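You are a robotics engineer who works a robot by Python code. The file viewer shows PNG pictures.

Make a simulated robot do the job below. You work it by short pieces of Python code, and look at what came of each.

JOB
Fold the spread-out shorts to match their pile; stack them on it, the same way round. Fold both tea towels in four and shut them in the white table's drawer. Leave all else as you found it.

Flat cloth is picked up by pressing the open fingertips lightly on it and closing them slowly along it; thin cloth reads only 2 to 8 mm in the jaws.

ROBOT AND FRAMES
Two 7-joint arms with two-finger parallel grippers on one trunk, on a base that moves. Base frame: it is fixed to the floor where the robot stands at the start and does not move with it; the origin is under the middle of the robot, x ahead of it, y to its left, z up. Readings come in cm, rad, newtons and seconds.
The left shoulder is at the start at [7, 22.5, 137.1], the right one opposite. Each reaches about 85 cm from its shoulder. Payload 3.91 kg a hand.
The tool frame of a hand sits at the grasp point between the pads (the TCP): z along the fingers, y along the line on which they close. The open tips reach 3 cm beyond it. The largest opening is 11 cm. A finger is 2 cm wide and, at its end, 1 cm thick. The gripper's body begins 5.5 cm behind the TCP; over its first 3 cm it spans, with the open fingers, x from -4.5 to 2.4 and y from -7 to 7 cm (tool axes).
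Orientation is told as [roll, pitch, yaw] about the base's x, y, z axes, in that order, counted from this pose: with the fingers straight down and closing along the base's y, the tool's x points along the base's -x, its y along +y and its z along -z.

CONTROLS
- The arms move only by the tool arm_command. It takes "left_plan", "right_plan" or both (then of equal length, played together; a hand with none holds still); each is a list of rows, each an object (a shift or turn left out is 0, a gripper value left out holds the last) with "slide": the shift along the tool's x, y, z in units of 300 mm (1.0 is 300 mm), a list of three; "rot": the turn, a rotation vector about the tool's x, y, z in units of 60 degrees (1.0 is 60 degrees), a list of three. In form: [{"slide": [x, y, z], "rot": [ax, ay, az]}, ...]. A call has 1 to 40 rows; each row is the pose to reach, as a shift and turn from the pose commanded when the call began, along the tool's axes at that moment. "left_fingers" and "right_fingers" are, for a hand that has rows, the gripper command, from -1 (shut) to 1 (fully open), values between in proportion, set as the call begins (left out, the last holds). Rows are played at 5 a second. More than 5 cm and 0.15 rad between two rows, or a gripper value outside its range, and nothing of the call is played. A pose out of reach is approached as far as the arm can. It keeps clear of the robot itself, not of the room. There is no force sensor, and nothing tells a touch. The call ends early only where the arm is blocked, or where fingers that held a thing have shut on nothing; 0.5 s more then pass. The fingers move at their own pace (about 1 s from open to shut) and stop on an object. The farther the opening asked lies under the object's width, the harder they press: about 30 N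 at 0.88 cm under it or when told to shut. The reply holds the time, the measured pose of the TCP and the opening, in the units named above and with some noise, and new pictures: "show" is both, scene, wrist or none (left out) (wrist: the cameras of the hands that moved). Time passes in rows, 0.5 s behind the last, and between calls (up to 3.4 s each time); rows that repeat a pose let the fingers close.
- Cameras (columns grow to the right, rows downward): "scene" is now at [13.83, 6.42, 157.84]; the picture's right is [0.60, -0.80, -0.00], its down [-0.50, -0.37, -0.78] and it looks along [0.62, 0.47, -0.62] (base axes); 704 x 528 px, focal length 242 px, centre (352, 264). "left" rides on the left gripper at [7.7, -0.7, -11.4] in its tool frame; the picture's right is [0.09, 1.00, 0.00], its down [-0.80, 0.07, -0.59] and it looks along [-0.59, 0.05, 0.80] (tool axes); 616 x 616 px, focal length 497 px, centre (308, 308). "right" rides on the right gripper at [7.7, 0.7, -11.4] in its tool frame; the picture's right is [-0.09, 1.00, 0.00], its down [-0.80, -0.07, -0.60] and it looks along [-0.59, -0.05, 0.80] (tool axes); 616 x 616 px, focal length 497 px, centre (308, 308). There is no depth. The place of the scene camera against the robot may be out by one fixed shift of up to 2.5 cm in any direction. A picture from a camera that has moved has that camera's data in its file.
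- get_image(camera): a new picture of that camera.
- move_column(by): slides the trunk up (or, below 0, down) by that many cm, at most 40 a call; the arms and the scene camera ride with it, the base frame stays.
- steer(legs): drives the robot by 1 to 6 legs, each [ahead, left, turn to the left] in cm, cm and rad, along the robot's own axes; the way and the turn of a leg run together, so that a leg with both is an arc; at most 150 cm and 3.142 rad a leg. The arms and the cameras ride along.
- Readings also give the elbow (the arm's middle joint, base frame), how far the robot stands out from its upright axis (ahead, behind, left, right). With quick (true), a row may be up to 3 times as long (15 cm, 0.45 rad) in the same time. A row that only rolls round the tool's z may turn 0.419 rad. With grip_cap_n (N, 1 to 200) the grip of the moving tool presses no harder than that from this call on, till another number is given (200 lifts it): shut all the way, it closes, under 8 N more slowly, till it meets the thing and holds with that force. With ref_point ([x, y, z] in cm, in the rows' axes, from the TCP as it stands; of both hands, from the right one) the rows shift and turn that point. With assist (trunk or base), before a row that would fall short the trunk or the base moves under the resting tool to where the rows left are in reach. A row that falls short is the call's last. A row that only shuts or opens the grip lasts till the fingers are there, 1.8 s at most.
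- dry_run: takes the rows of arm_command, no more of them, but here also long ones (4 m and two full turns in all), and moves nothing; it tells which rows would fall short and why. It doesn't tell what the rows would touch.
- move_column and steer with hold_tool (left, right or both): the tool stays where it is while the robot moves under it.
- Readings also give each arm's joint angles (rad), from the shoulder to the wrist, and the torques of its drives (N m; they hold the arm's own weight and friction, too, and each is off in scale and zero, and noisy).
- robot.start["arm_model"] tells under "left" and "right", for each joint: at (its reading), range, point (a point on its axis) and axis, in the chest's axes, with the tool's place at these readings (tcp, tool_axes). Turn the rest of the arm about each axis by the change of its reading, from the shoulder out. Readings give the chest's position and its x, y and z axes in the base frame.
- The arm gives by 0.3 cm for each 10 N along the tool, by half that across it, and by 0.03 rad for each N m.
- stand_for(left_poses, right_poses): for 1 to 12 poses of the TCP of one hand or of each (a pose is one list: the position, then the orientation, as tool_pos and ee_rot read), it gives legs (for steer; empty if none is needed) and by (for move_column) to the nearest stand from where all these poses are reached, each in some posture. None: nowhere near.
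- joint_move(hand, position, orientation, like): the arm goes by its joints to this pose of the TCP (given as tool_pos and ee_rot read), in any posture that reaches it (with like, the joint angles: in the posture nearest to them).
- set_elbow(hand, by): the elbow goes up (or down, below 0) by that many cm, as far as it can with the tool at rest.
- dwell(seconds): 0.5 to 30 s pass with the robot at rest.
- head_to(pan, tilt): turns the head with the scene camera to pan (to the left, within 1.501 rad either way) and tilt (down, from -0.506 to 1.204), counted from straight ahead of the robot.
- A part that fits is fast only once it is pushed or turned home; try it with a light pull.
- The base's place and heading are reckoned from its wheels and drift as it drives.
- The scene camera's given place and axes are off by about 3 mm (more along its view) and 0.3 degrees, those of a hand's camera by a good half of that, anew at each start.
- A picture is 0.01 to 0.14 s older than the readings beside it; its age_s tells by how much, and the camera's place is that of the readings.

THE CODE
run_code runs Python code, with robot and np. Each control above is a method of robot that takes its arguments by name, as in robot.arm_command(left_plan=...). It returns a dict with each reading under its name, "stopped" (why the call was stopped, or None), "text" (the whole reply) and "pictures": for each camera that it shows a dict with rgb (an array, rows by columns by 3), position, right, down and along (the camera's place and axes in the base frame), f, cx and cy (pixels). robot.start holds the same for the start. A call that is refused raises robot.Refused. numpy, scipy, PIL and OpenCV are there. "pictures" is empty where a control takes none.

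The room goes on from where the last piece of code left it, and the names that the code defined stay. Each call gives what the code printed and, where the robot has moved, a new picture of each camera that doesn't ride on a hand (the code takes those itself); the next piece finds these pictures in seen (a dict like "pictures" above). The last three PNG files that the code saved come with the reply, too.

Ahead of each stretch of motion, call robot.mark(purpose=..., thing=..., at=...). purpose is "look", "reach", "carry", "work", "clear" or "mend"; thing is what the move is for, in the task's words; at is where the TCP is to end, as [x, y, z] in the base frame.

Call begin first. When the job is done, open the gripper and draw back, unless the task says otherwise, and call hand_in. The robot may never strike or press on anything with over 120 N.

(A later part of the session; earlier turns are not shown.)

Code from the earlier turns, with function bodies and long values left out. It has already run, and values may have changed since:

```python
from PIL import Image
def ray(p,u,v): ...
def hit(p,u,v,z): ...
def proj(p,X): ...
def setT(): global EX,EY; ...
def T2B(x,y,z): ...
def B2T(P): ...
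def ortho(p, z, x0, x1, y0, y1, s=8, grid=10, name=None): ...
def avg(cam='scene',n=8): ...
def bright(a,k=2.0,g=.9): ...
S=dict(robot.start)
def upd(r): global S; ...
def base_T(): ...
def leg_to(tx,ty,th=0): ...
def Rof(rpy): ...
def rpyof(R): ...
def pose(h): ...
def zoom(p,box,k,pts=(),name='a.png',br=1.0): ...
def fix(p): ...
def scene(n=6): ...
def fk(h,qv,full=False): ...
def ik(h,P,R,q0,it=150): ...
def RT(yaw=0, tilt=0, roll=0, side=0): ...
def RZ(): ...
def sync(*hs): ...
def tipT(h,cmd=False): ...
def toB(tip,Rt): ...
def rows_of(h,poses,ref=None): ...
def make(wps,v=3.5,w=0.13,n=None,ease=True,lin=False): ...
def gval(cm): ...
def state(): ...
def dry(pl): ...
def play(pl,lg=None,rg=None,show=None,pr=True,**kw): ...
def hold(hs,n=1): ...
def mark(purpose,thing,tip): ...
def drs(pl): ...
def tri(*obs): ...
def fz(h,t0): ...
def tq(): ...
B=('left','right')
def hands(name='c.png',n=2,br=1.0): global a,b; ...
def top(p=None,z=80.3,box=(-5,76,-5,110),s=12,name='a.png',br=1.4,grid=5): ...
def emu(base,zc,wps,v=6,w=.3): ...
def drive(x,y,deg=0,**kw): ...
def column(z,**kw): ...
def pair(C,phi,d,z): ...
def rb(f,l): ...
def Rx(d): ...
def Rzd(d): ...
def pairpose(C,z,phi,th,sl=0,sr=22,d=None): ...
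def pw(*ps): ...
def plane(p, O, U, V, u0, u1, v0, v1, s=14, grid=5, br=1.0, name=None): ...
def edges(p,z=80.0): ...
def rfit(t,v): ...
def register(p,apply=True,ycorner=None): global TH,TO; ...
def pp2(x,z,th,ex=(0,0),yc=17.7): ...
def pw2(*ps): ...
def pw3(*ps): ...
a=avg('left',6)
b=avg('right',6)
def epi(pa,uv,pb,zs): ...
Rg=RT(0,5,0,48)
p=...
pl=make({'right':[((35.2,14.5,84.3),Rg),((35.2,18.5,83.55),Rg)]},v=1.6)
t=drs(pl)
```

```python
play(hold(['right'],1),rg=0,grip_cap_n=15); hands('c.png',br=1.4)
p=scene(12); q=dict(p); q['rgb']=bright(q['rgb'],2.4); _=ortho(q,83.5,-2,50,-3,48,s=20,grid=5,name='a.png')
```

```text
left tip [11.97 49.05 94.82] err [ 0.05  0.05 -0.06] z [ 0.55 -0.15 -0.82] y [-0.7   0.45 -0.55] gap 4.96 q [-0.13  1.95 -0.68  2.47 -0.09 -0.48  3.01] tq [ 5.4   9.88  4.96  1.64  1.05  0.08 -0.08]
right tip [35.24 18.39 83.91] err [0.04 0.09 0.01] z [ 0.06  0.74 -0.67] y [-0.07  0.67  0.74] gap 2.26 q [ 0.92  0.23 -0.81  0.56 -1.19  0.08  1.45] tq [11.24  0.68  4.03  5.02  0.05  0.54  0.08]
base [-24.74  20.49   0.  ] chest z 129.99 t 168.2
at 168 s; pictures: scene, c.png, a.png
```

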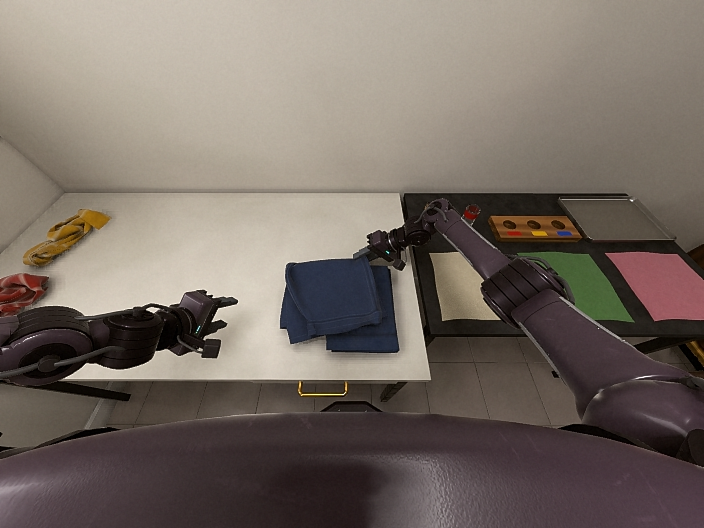

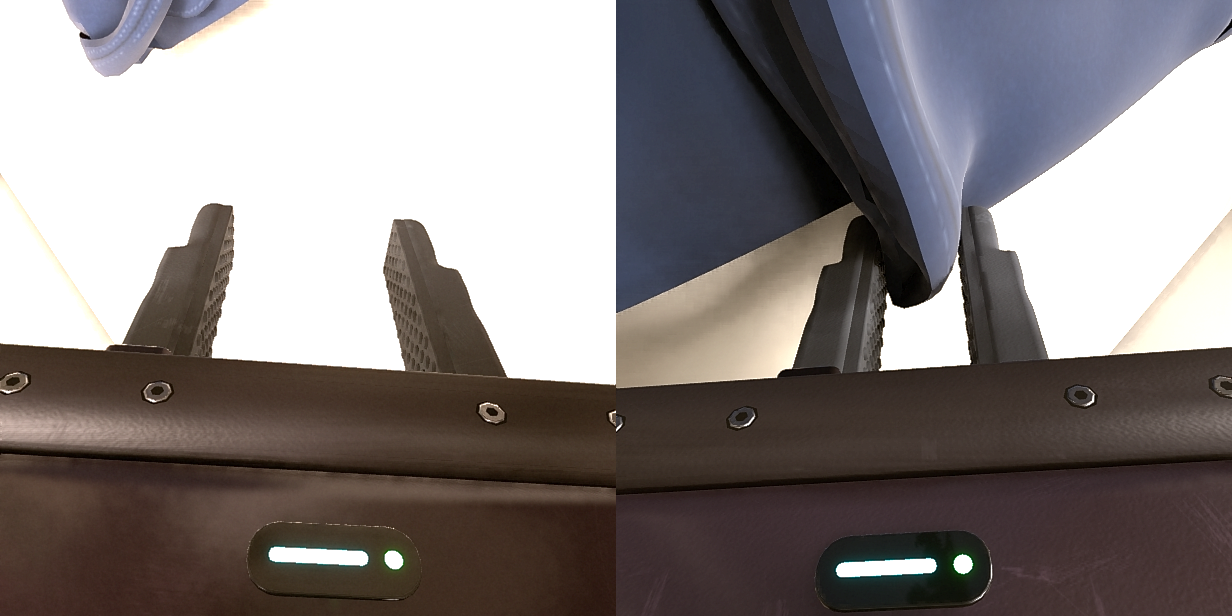

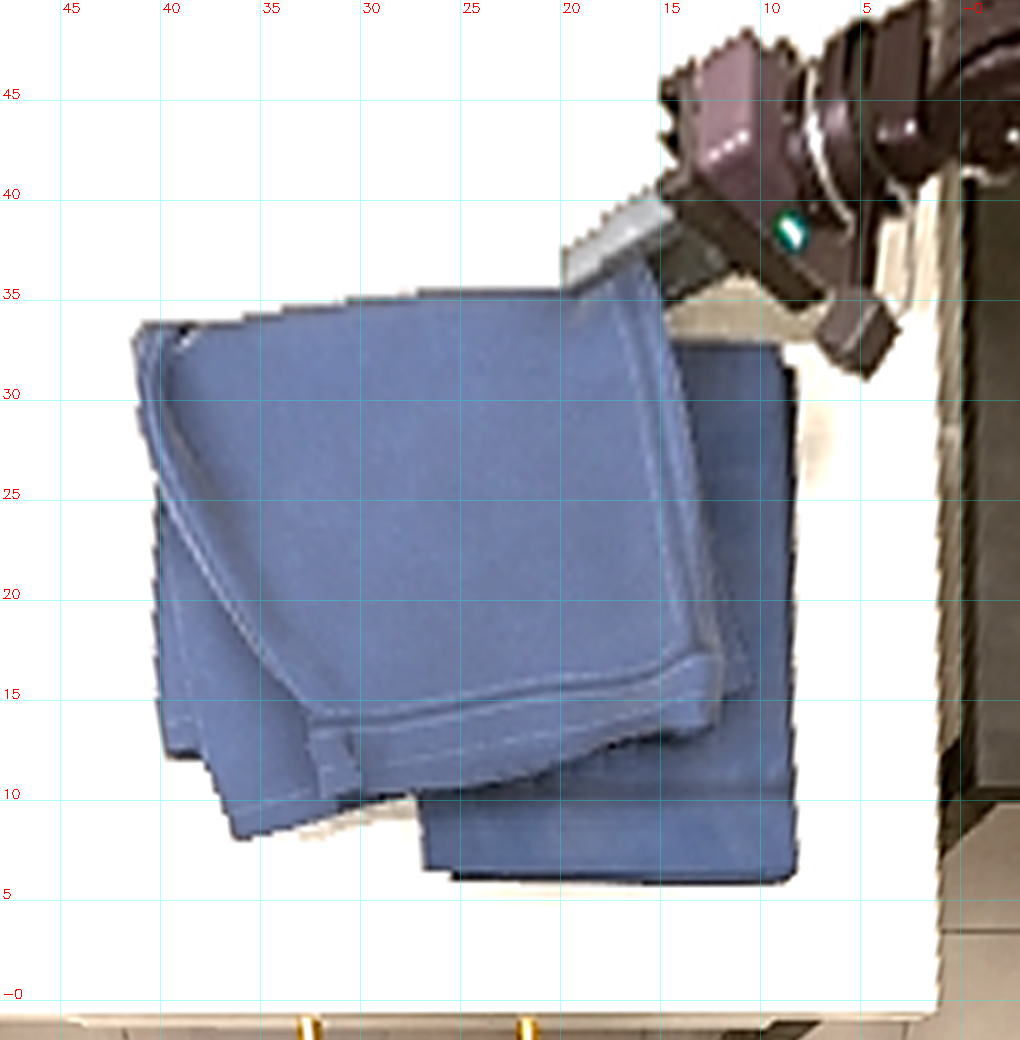

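```python
play(hold(['right'],2),rg=0,grip_cap_n=28)
if S['right_finger_gap']>0.3:
    pl=make({'right':[((35.0,17.3,84.8),Rg),((33.6,13.6,84.9),RT(-6,5,0,48))]},v=1); print(drs(pl)); play(pl)
hands('c.png',br=1.4)
p=scene(12); q=dict(p); q['rgb']=bright(q['rgb'],2.4); _=ortho(q,83.5,-2,50,-3,48,s=20,grid=5,name='a.png')
```

```text
left tip [11.95 49.07 94.81] err [ 0.03  0.07 -0.07] z [ 0.55 -0.15 -0.82] y [-0.7   0.45 -0.55] gap 4.96 q [-0.13  1.95 -0.68  2.47 -0.09 -0.48  3.01] tq [ 5.46  9.56  5.04  1.87  1.02  0.   -0.05]
right tip [35.2  18.4  84.07] err [0.   0.1  0.17] z [ 0.06  0.75 -0.66] y [-0.06  0.67  0.74] gap 0.76 q [ 0.92  0.23 -0.81  0.56 -1.19  0.08  1.46] tq [10.44  0.98  2.94  3.9   0.09  0.07 -0.06]
base [-24.74  20.49   0.  ] chest z 130.0 t 169.1
every row is in reach
left tip [11.98 49.06 94.81] err [ 0.05  0.06 -0.07] z [ 0.55 -0.15 -0.82] y [-0.7   0.45 -0.55] gap 4.96 q [-0.13  1.95 -0.68  2.47 -0.09 -0.47  3.01] tq [ 5.04  9.73  5.05  1.83  1.04  0.01 -0.07]
right tip [33.56 13.64 84.94] err [-0.04  0.04  0.04] z [ 0.14  0.73 -0.67] y [0.01 0.67 0.74] gap 0.7 q [ 0.72  0.42 -0.67  0.94 -1.18 -0.01  1.62] tq [9.63 3.55 5.36 5.16 0.09 0.27 0.06]
base [-24.74  20.49   0.  ] chest z 129.99 t 171.0
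at 171 s; pictures: scene, c.png, a.png
```

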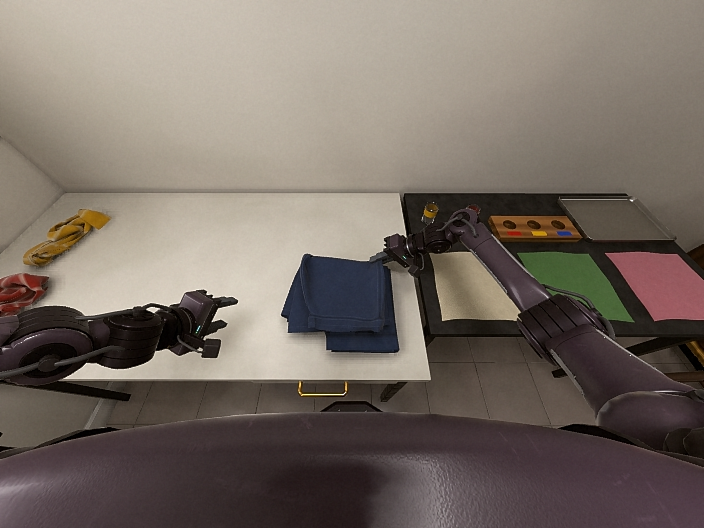

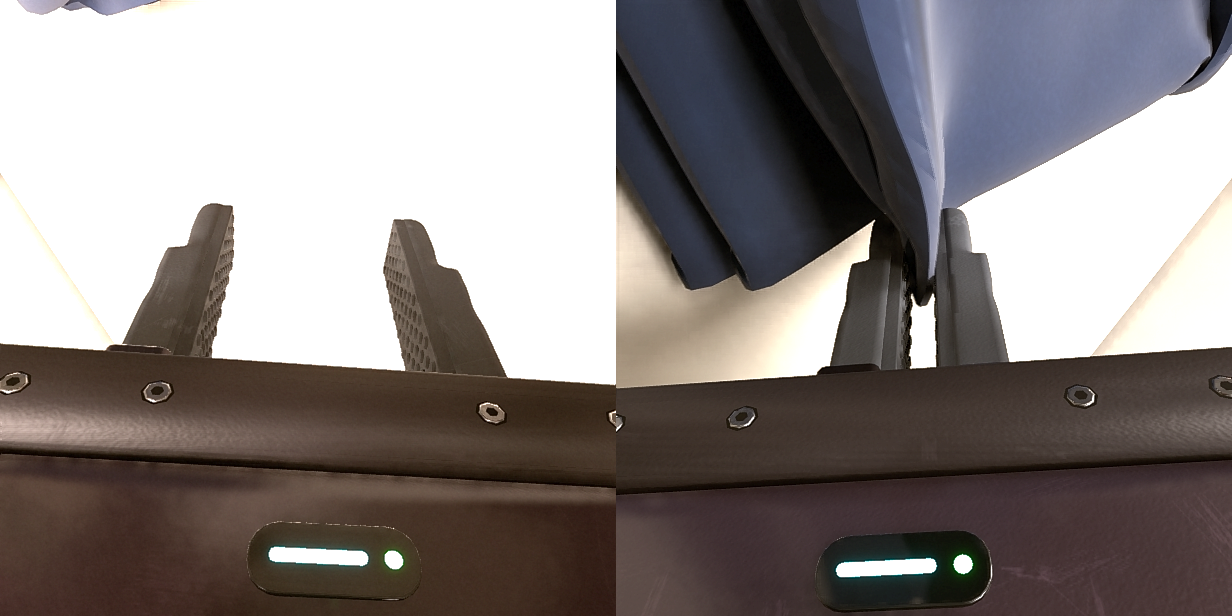

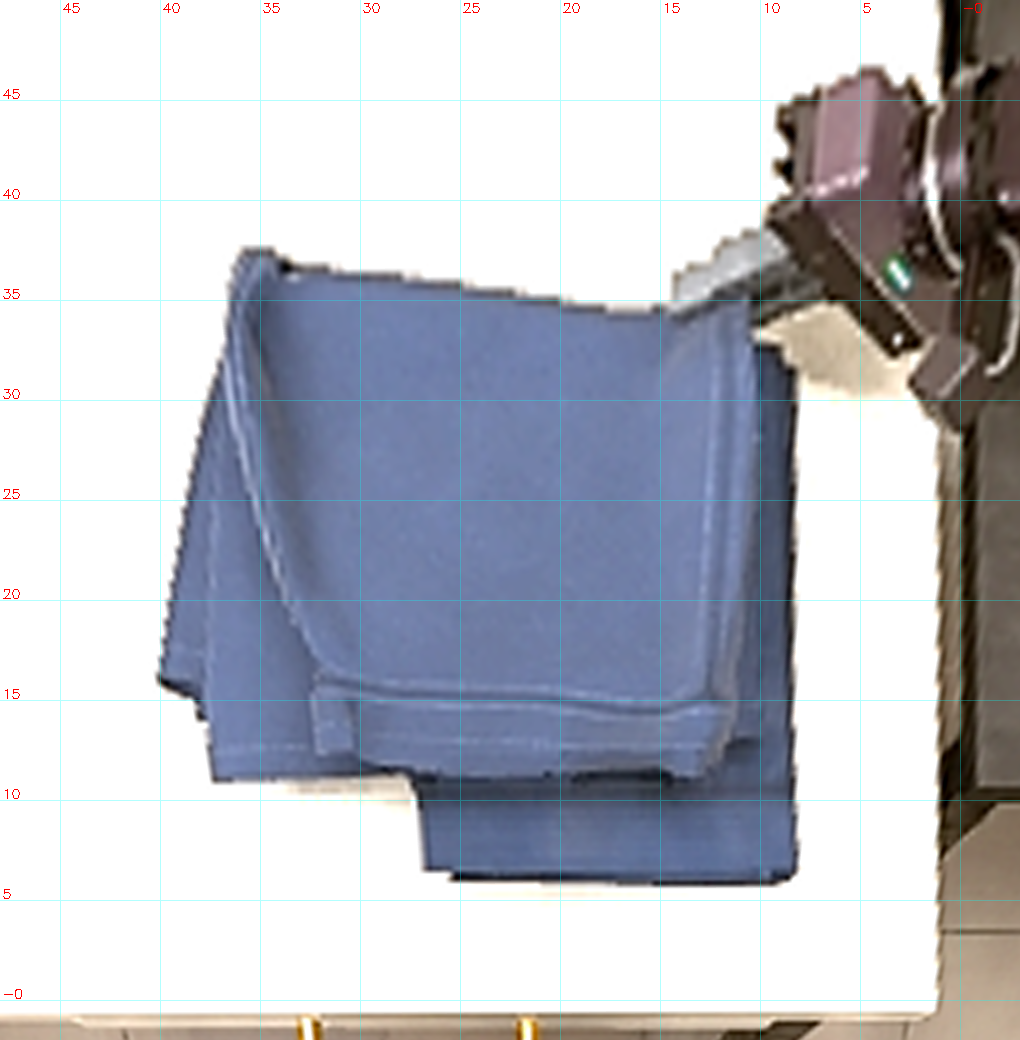

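```python
Rg2=RT(-3,5,0,48)
play(make({'right':[((33.6,11.9,85.0),Rg2)]},v=.8),pr=False)
play(hold(['right'],1),rg=2.0,pr=False)
w={'right':[((33.9,8.5,86.6),Rg2),((32,5,91),RT(0,8,0,35)),((15,10,91),RT(0,15,0,5))],
   'left':[((12,47,94.5),RT(-12,33,65)),((12,42,94),RT(-8,27,40)),((12,32,91),RT(0,17,0))]}
pl=make(w,v=2.5); t=drs(pl); print(t)
if t.startswith('every'):
    mark('mend','waistband of the shorts',(13.5,13,84.2))
    play(pl,lg=3.5,rg=2.0); hands('c.png',br=1.4)
p=scene(12); q=dict(p); q['rgb']=bright(q['rgb'],2.4); _=ortho(q,83.5,-2,50,-3,48,s=20,grid=5,name='a.png')
```

```text
left hand would fall short: row 10, 11, 12, 13 (row 10: joint 5, 7 at its end (1 is at the shoulder); short by 0.9 cm and 0.035 rad; another posture of the arm reaches the last pose; with assist the robot looks for a place from which the rows are in reach)
at 174 s; pictures: scene, a.png
```

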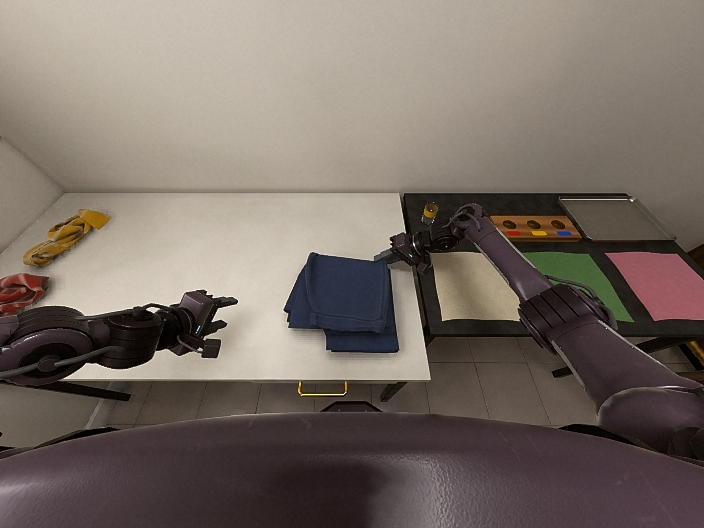

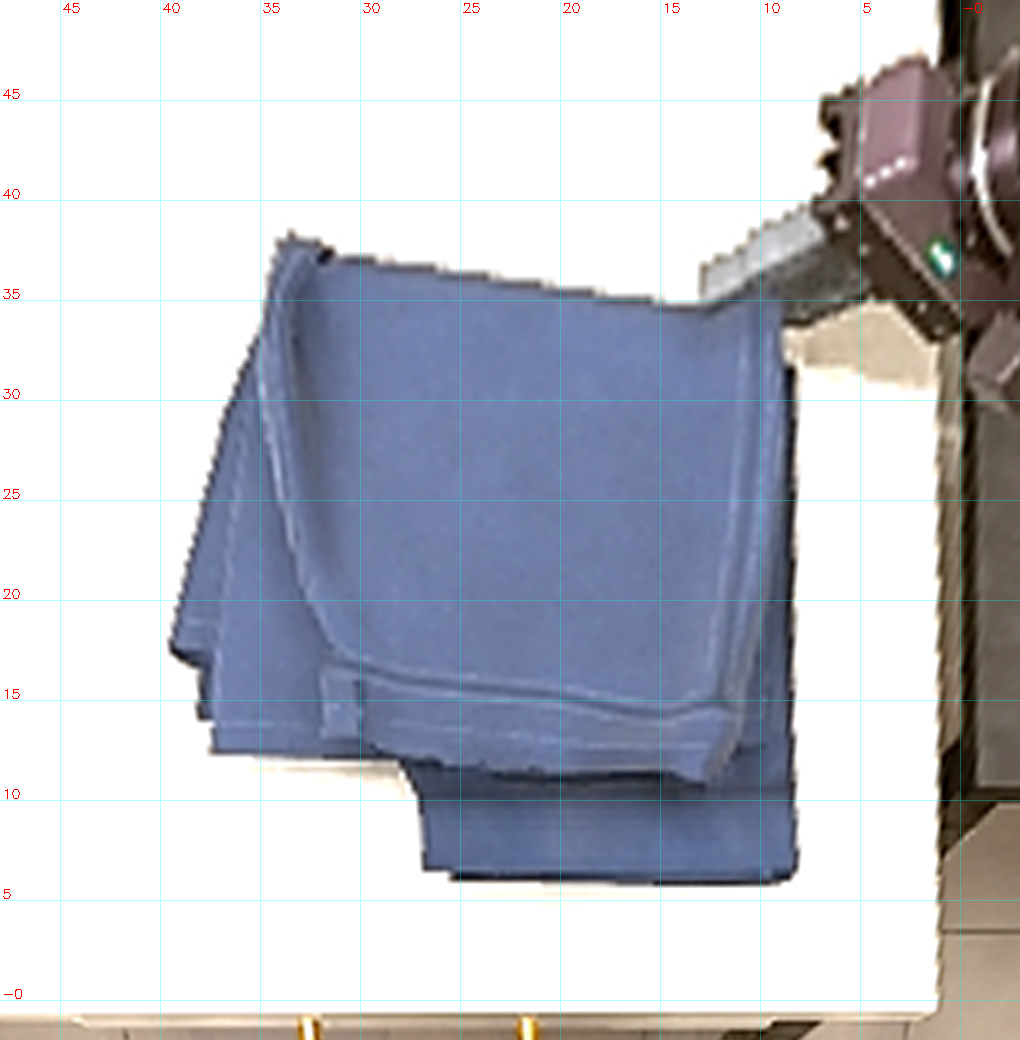

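```python
w={'right':[((33.9,8.5,86.6),Rg2),((32.5,6,92),RT(0,8,0,35)),((26,11,94),RT(0,14,0,8))],
   'left':[((15,47,95),RT(-12,33,68)),((21,42,95),RT(-8,27,45)),((26,34,94),RT(0,20,15))]}
pl=make(w,v=2.5); t=drs(pl); print(t)
if t.startswith('every'):
    mark('mend','waistband of the shorts',(13.5,13,84.2))
    play(pl,lg=3.5,rg=3.5); drive(-37,20.5,0); state(); hands('c.png',br=1.4)
    p=scene(12); register(p); q=dict(p); q['rgb']=bright(q['rgb'],2.4); _=ortho(q,83.5,-2,50,-3,48,s=20,grid=5,name='a.png')
```

```text
every row is in reach
left tip [26.06 33.98 94.02] err [ 0.06 -0.02  0.02] z [ 0.34 -0.   -0.94] y [-0.24  0.97 -0.09] gap 3.46 q [ 1.13  0.68 -1.28  1.82 -1.46 -0.64  2.84] tq [14.77  1.7   9.09  2.62  0.42 -0.19 -0.12]
right tip [25.95 10.98 93.99] err [-0.05 -0.02 -0.01] z [ 0.24  0.14 -0.96] y [-0.03  0.99  0.14] gap 3.5 q [ 1.17  0.65 -1.3   1.75 -1.38 -0.44  2.52] tq [ 9.1   0.59  7.93  2.26  0.36 -0.19  0.03]
base [-24.74  20.49   0.  ] chest z 130.05 t 176.3
left tip [13.66 33.74 94.08] err [0. 0. 0.] z [ 0.34 -0.   -0.94] y [-0.24  0.97 -0.09] gap 3.46 q [ 1.13  0.68 -1.28  1.82 -1.46 -0.64  2.84] tq [14.73  0.62  8.61  1.97  0.42 -0.11 -0.14]
right tip [13.56 10.76 94.02] err [0. 0. 0.] z [ 0.24  0.14 -0.96] y [-0.03  0.99  0.14] gap 3.5 q [ 1.17  0.65 -1.3   1.75 -1.38 -0.44  2.52] tq [ 9.18  0.45  7.74  2.02  0.49 -0.04 -0.02]
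base [-37.34  20.24   0.  ] chest z 130.04 t 178.1
front x0 -0.06 rot -0.00 deg n 32; right edge y0 0.06 n 17
at 178 s; pictures: scene, c.png, a.png
```

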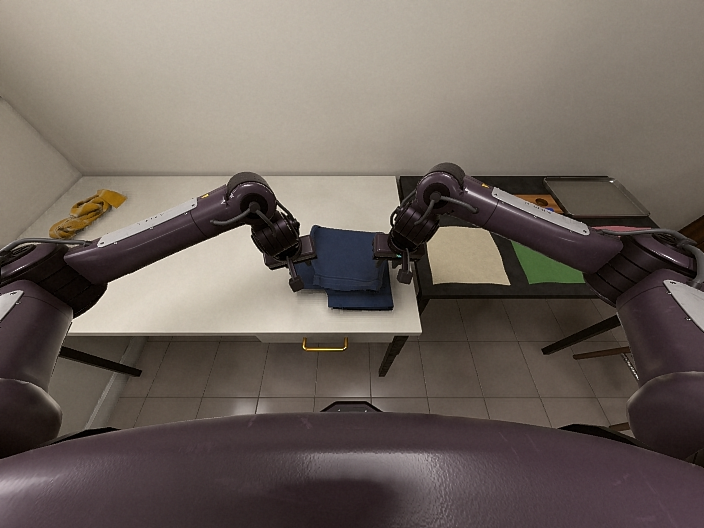

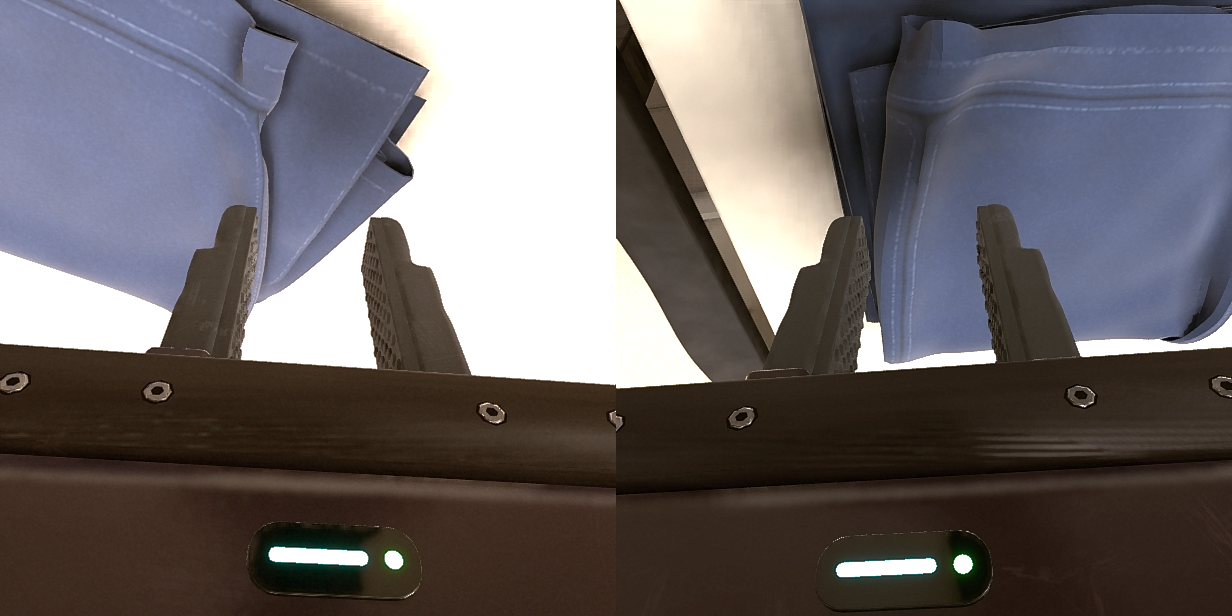

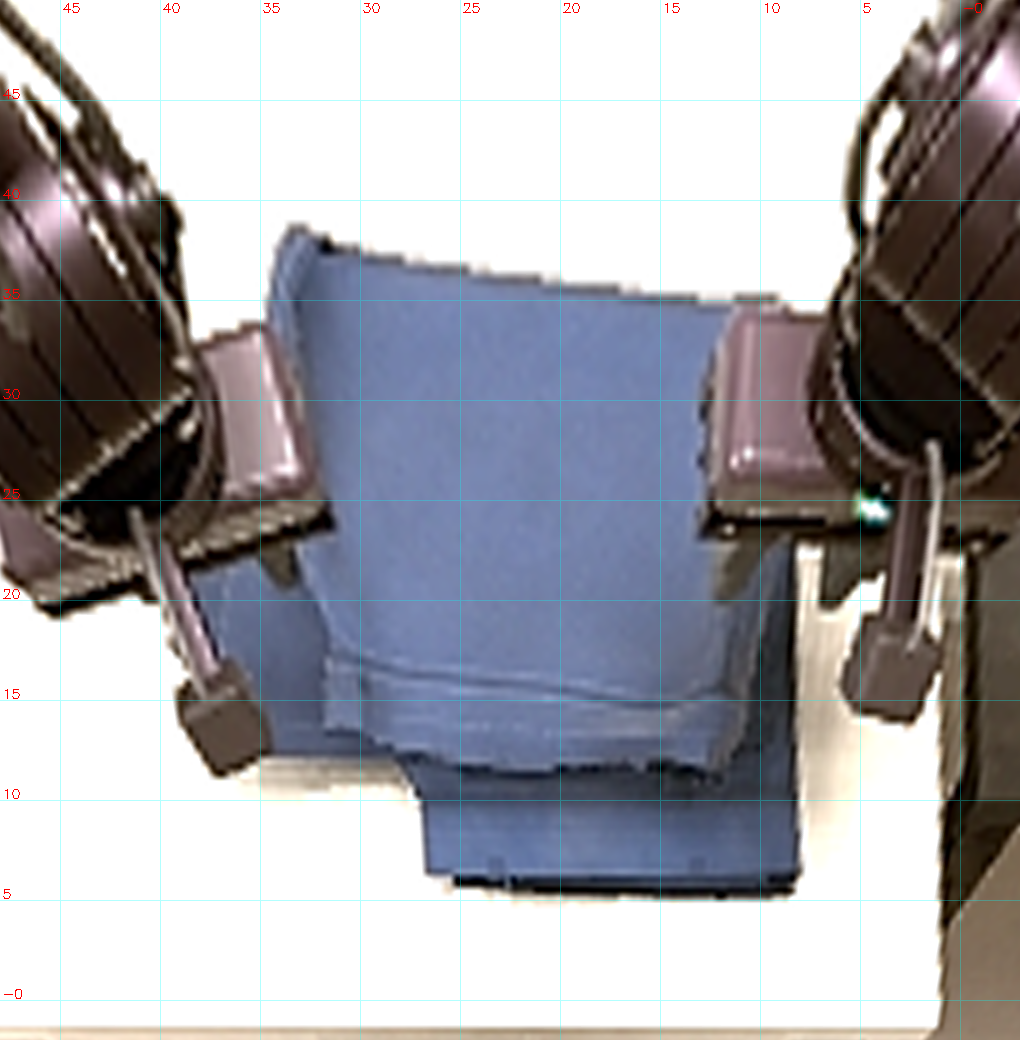

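```python
def so(x,y,z=83.5): return (p,*proj(p,T2B(x,y,z)))
print(tri((a,297,42),so(13.5,31.8)),tri((a,274,108),so(17.2,31.7)))
print(tri((b,287,17),so(11.0,12.4)),tri((b,272,105),so(15.3,10.9)))
Image.fromarray(bright(np.hstack([ortho(a,84.3,8,24,22,40,s=40,grid=1),ortho(b,84.8,8,24,4,22,s=40,grid=1)]),1.5)).save('a.png')
pl=make({'left':[((14.5,31,88),RT(0,15,8)),((14.8,30.8,84),RT(0,15,8)),((9,26.5,84.5),None)],'right':[((13.5,12,88),RT(0,15,0)),((13.5,12,84.2),RT(0,15,0)),((9,8.5,84.5),None)]}); print(drs(pl))
```

```text
(array([13.7 , 31.85, 83.2 ]), [array([ 0.3, -0.7]), array([ 0. , -0.1])]) (array([17.43, 31.77, 83.08]), [array([-0.1,  0.7]), array([0. , 0.1])])
(array([11.69, 12.02, 81.75]), [array([4.8, 5.6]), array([0.6, 0.8])]) (array([15.01, 10.76, 83.31]), [array([4.1, 7.3]), array([0.5, 1.1])])
every row is in reach
at 178 s; pictures: scene, a.png
```

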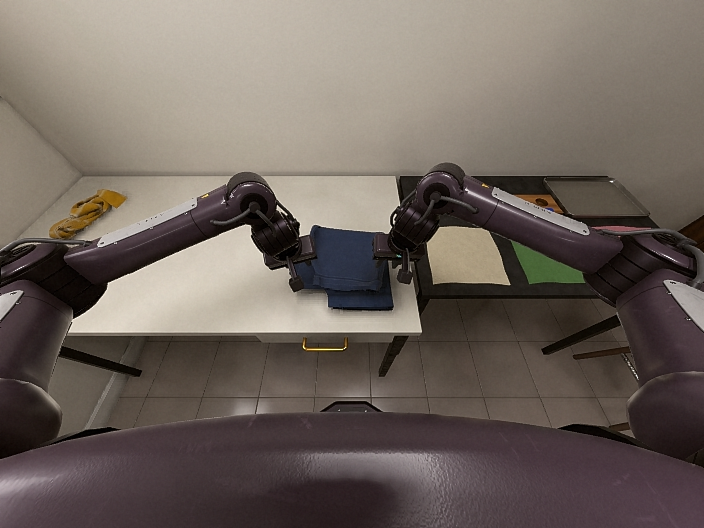

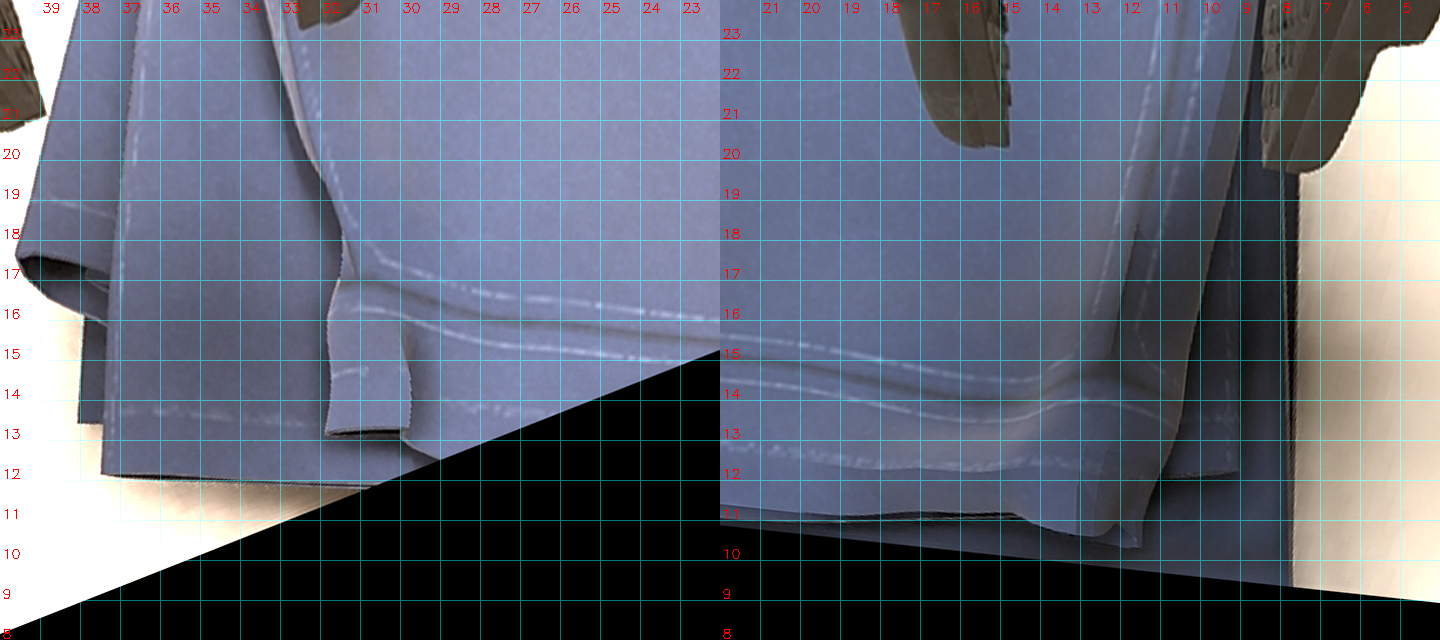

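```python
RLw=RT(0,12,4); RRw=RT(0,12,-6)
pl=make({'left':[((14.8,31.3,88),RLw),((15.2,31.1,85.2),RLw)],'right':[((13.2,12.2,88.5),RRw),((13.2,12.3,86),RRw)]},v=2); t=drs(pl); print(t)
if t.startswith('every'):
    play(pl,lg=4,rg=4.5,pr=False); T0=tq()
    play(make({'left':[((15.2,31.1,83.7),None)],'right':[((13.2,12.3,84.3),None)]},v=.7)); print([(h,fz(h,T0[h])) for h in T0]); hands('c.png',br=1.4)
```

```text
every row is in reach
left tip [15.25 31.09 83.94] err [ 0.05 -0.01  0.24] z [ 0.21 -0.   -0.98] y [-0.06  1.   -0.02] gap 3.96 q [ 1.14  0.5  -1.52  1.45 -1.21 -0.52  2.48] tq [15.07  0.66  7.45  1.68  0.22  0.08 -0.14]
right tip [13.19 12.33 84.4 ] err [-0.01  0.03  0.1 ] z [ 0.21 -0.   -0.98] y [0.11 0.99 0.02] gap 4.5 q [ 1.17  0.46 -1.57  1.51 -1.24 -0.53  2.64] tq [ 9.08  0.49  7.06  1.81  0.18 -0.05 -0.01]
base [-37.26  20.18   0.  ] chest z 130.13 t 181.3
[('left', 3.7475497646469957), ('right', 1.8499560309203187)]
at 181 s; pictures: scene, c.png
```

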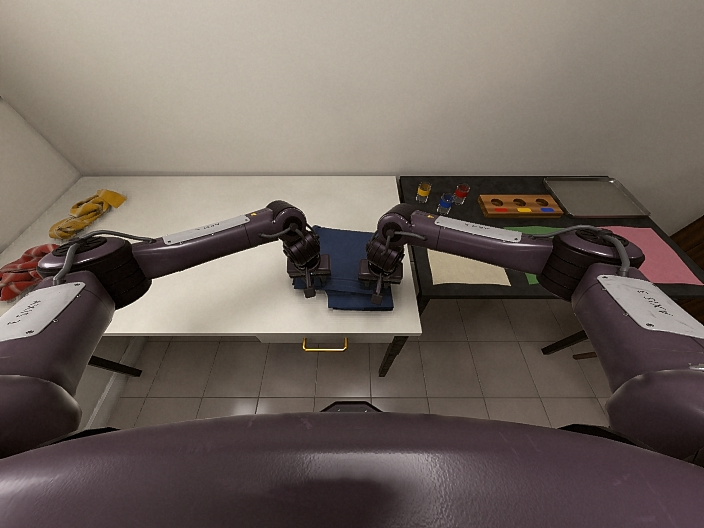

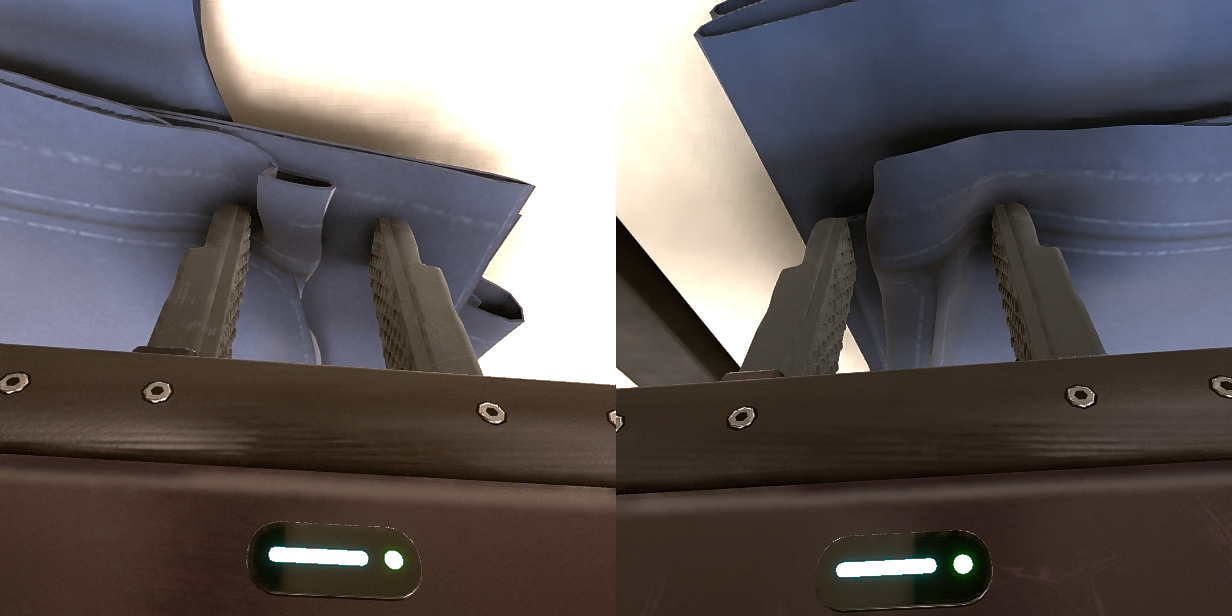

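```python
play(make({'left':[((15.2,30.9,84.05),None)],'right':[((13.2,12.3,84.45),None)]},n=1),pr=False)
play(hold(B,1),lg=0,rg=0,grip_cap_n=25); hands('c.png',br=1.4)
```

```text
left tip [15.18 30.58 84.33] err [-0.02 -0.32  0.28] z [ 0.21 -0.01 -0.98] y [-0.07  1.   -0.02] gap 0.28 q [ 1.14  0.5  -1.51  1.46 -1.22 -0.52  2.49] tq [15.65  4.03  6.69  0.45 -0.8  -0.88 -0.09]
right tip [13.2  12.47 84.62] err [0.   0.17 0.17] z [ 0.21  0.01 -0.98] y [0.1  0.99 0.03] gap 0.52 q [ 1.17  0.46 -1.56  1.51 -1.24 -0.52  2.64] tq [ 8.8   2.    5.76  0.43 -0.45 -0.67 -0.05]
base [-37.26  20.18   0.  ] chest z 130.12 t 184.0
at 184 s; pictures: scene, c.png
```

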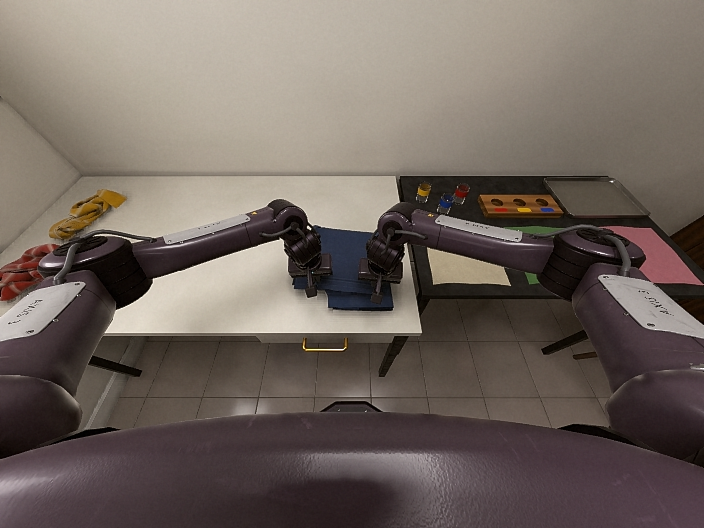

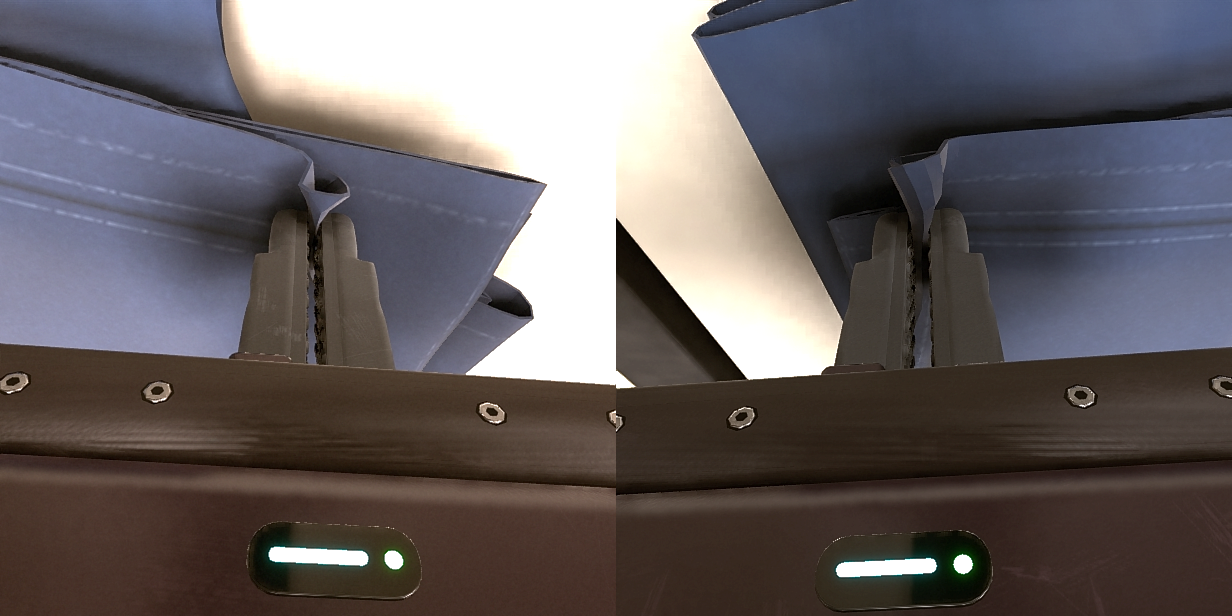

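```python
pl=make({'left':[((14.6,30.1,85.4),RT(0,12,3)),((9.4,27.4,85.0),RT(0,12,1))],'right':[((12.8,12.1,85.6),RT(0,12,-4)),((9.7,9.7,85.0),RT(0,12,0))]},v=1); t=drs(pl); print(t)
if t.startswith('every'):
    play(pl); hands('c.png',br=1.4)
    p=scene(12); q=dict(p); q['rgb']=bright(q['rgb'],2.4); _=ortho(q,83.5,-2,50,-3,48,s=20,grid=5,name='a.png')
```

```text
every row is in reach
left tip [ 9.45 27.37 85.1 ] err [ 0.05 -0.03  0.1 ] z [ 0.21  0.   -0.98] y [-0.01  1.   -0.  ] gap 0.28 q [ 1.14  0.47 -1.54  1.65 -1.31 -0.59  2.68] tq [14.58  0.14  7.69  1.88 -0.23 -0.17 -0.17]
right tip [ 9.74  9.74 84.97] err [ 0.04  0.04 -0.03] z [ 0.2  -0.   -0.98] y [ 0.  1. -0.] gap 0.5 q [ 1.16  0.58 -1.57  1.7  -1.26 -0.55  2.6 ] tq [ 8.57  0.84  6.63  1.69 -0.42 -0.34  0.  ]
base [-37.26  20.18   0.  ] chest z 129.98 t 186.5
at 187 s; pictures: scene, c.png, a.png
```

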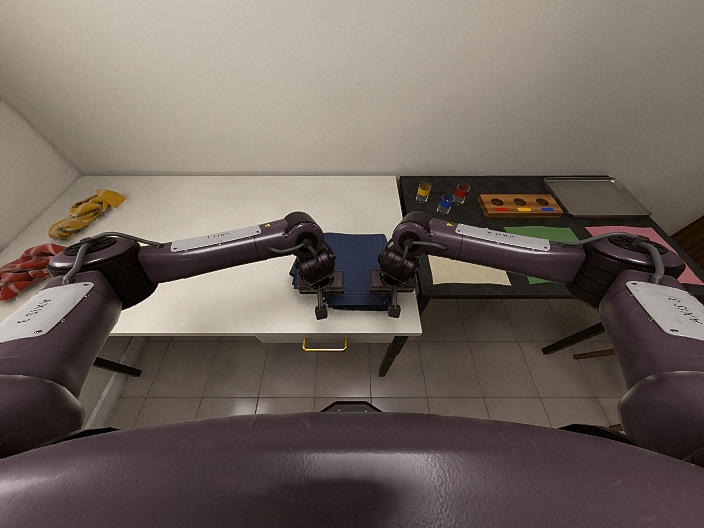

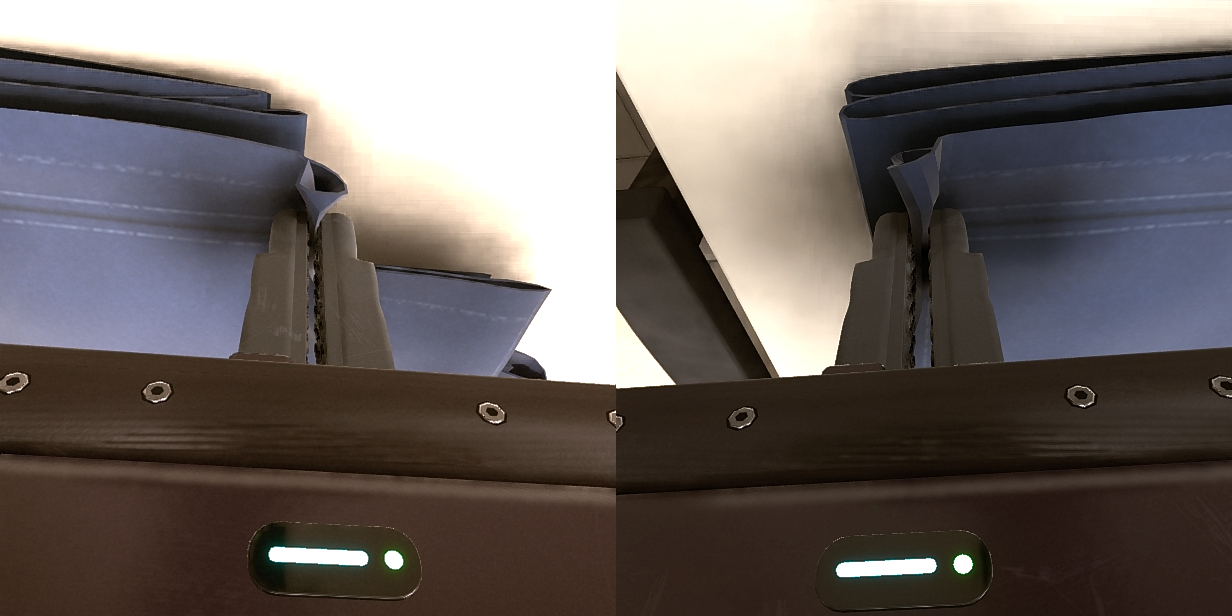

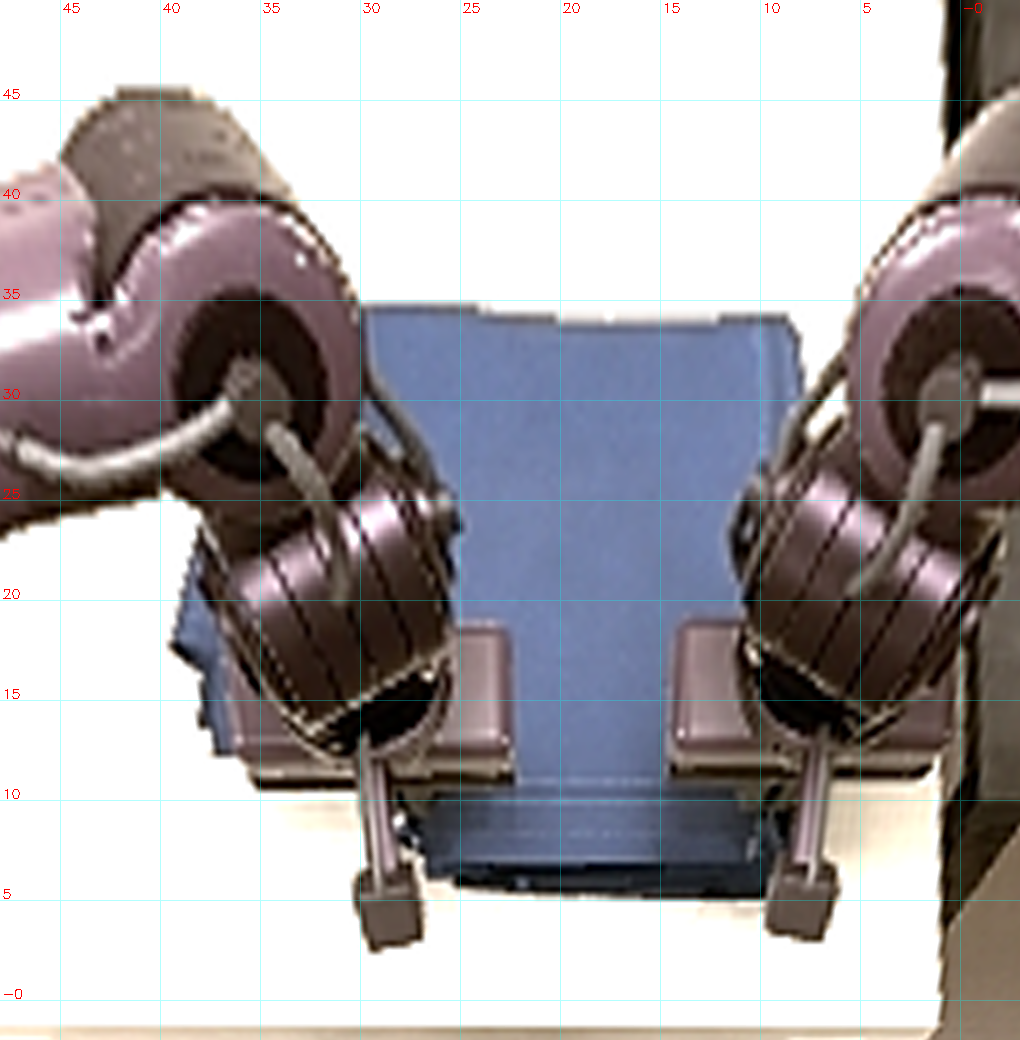

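```python
mark('clear','shorts',(14,34,100))
play(hold(B,1),lg=3,rg=3,pr=False)
pl=make({'left':[((9.4,27.6,89),None),((16,40,100),RT(-5,22,5))],'right':[((9.7,9.6,89),None),((16,0,100),RT(5,22,-5))]},v=3); t=drs(pl); print(t)
if t.startswith('every'):
    play(pl); hands('c.png',br=1.4)
    p=scene(12); q=dict(p); q['rgb']=bright(q['rgb'],2.4); _=ortho(q,83.5,-2,50,-3,48,s=20,grid=5,name='a.png')
```

```text
every row is in reach
left tip [ 16.06  40.08 100.1 ] err [0.06 0.08 0.1 ] z [ 0.38 -0.03 -0.93] y [ 0.01  1.   -0.03] gap 2.96 q [ 1.63  0.91 -1.72  1.92 -1.23 -0.31  2.55] tq [14.52 -0.73  8.89 -0.15  0.42 -0.34 -0.01]
right tip [ 15.97  -0.06 100.04] err [-0.03 -0.06  0.04] z [ 0.37  0.03 -0.93] y [-0.01  1.    0.03] gap 3.0 q [ 1.56  0.94 -1.63  1.92 -1.26 -0.33  2.51] tq [ 8.41  0.03  8.09 -0.03  0.4  -0.36  0.08]
base [-37.26  20.18   0.  ] chest z 130.03 t 190.5
at 191 s; pictures: scene, c.png, a.png
```

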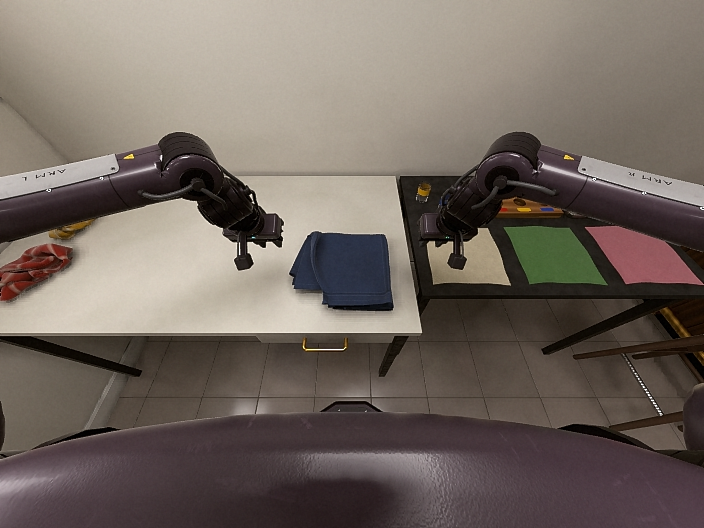

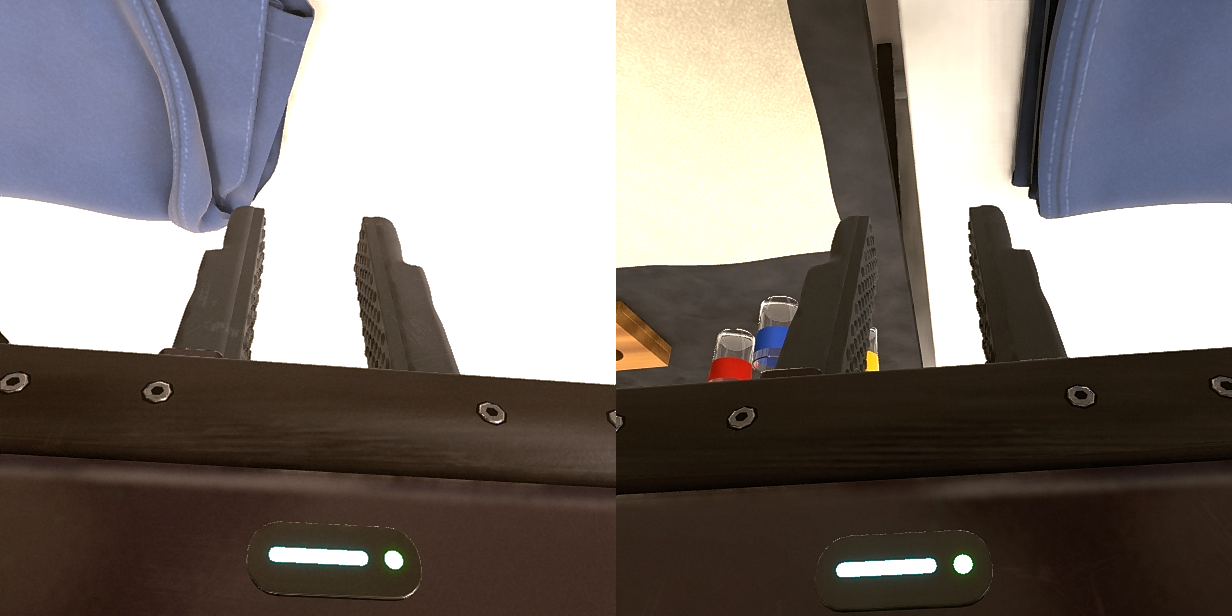

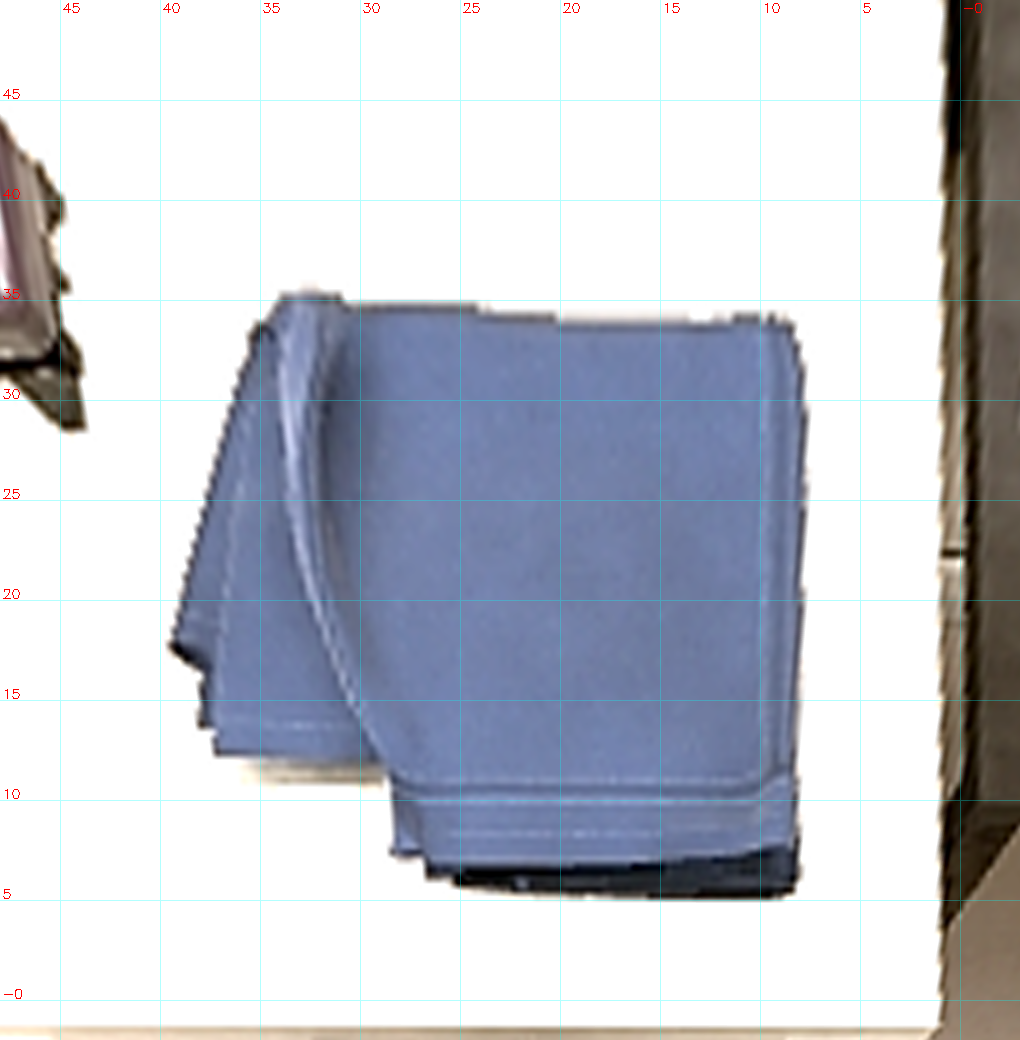

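```python
print(B2T(S['left_elbow']),B2T(S['right_elbow']))
mark('reach','red tea towel',(20,125,95))
for h in B:
    r=upd(robot.set_elbow(hand=h,by=-26)); print(B2T(S[h+'_elbow']))
sync(); state()
```

```text
[-10.25  65.31 130.9 ] [-10.92 -24.95 129.7 ]
[-10.7   64.94 123.9 ]
[-11.48 -24.43 123.3 ]
left tip [ 16.02  40.02 100.1 ] err [0. 0. 0.] z [ 0.38 -0.03 -0.93] y [ 0.01  1.   -0.03] gap 2.96 q [ 1.22  0.88 -1.19  1.89 -1.46 -0.48  2.46] tq [15.01  1.7   9.02  1.02  0.53 -0.23 -0.08]
right tip [15.99 -0.03 99.99] err [0. 0. 0.] z [ 0.37  0.03 -0.93] y [-0.01  1.    0.03] gap 3.0 q [ 1.19  0.9  -1.16  1.89 -1.46 -0.48  2.43] tq [ 8.76  1.56  7.81  1.12  0.38 -0.22  0.08]
base [-37.26  20.18   0.  ] chest z 130.03 t 193.2
at 193 s; pictures: scene
```

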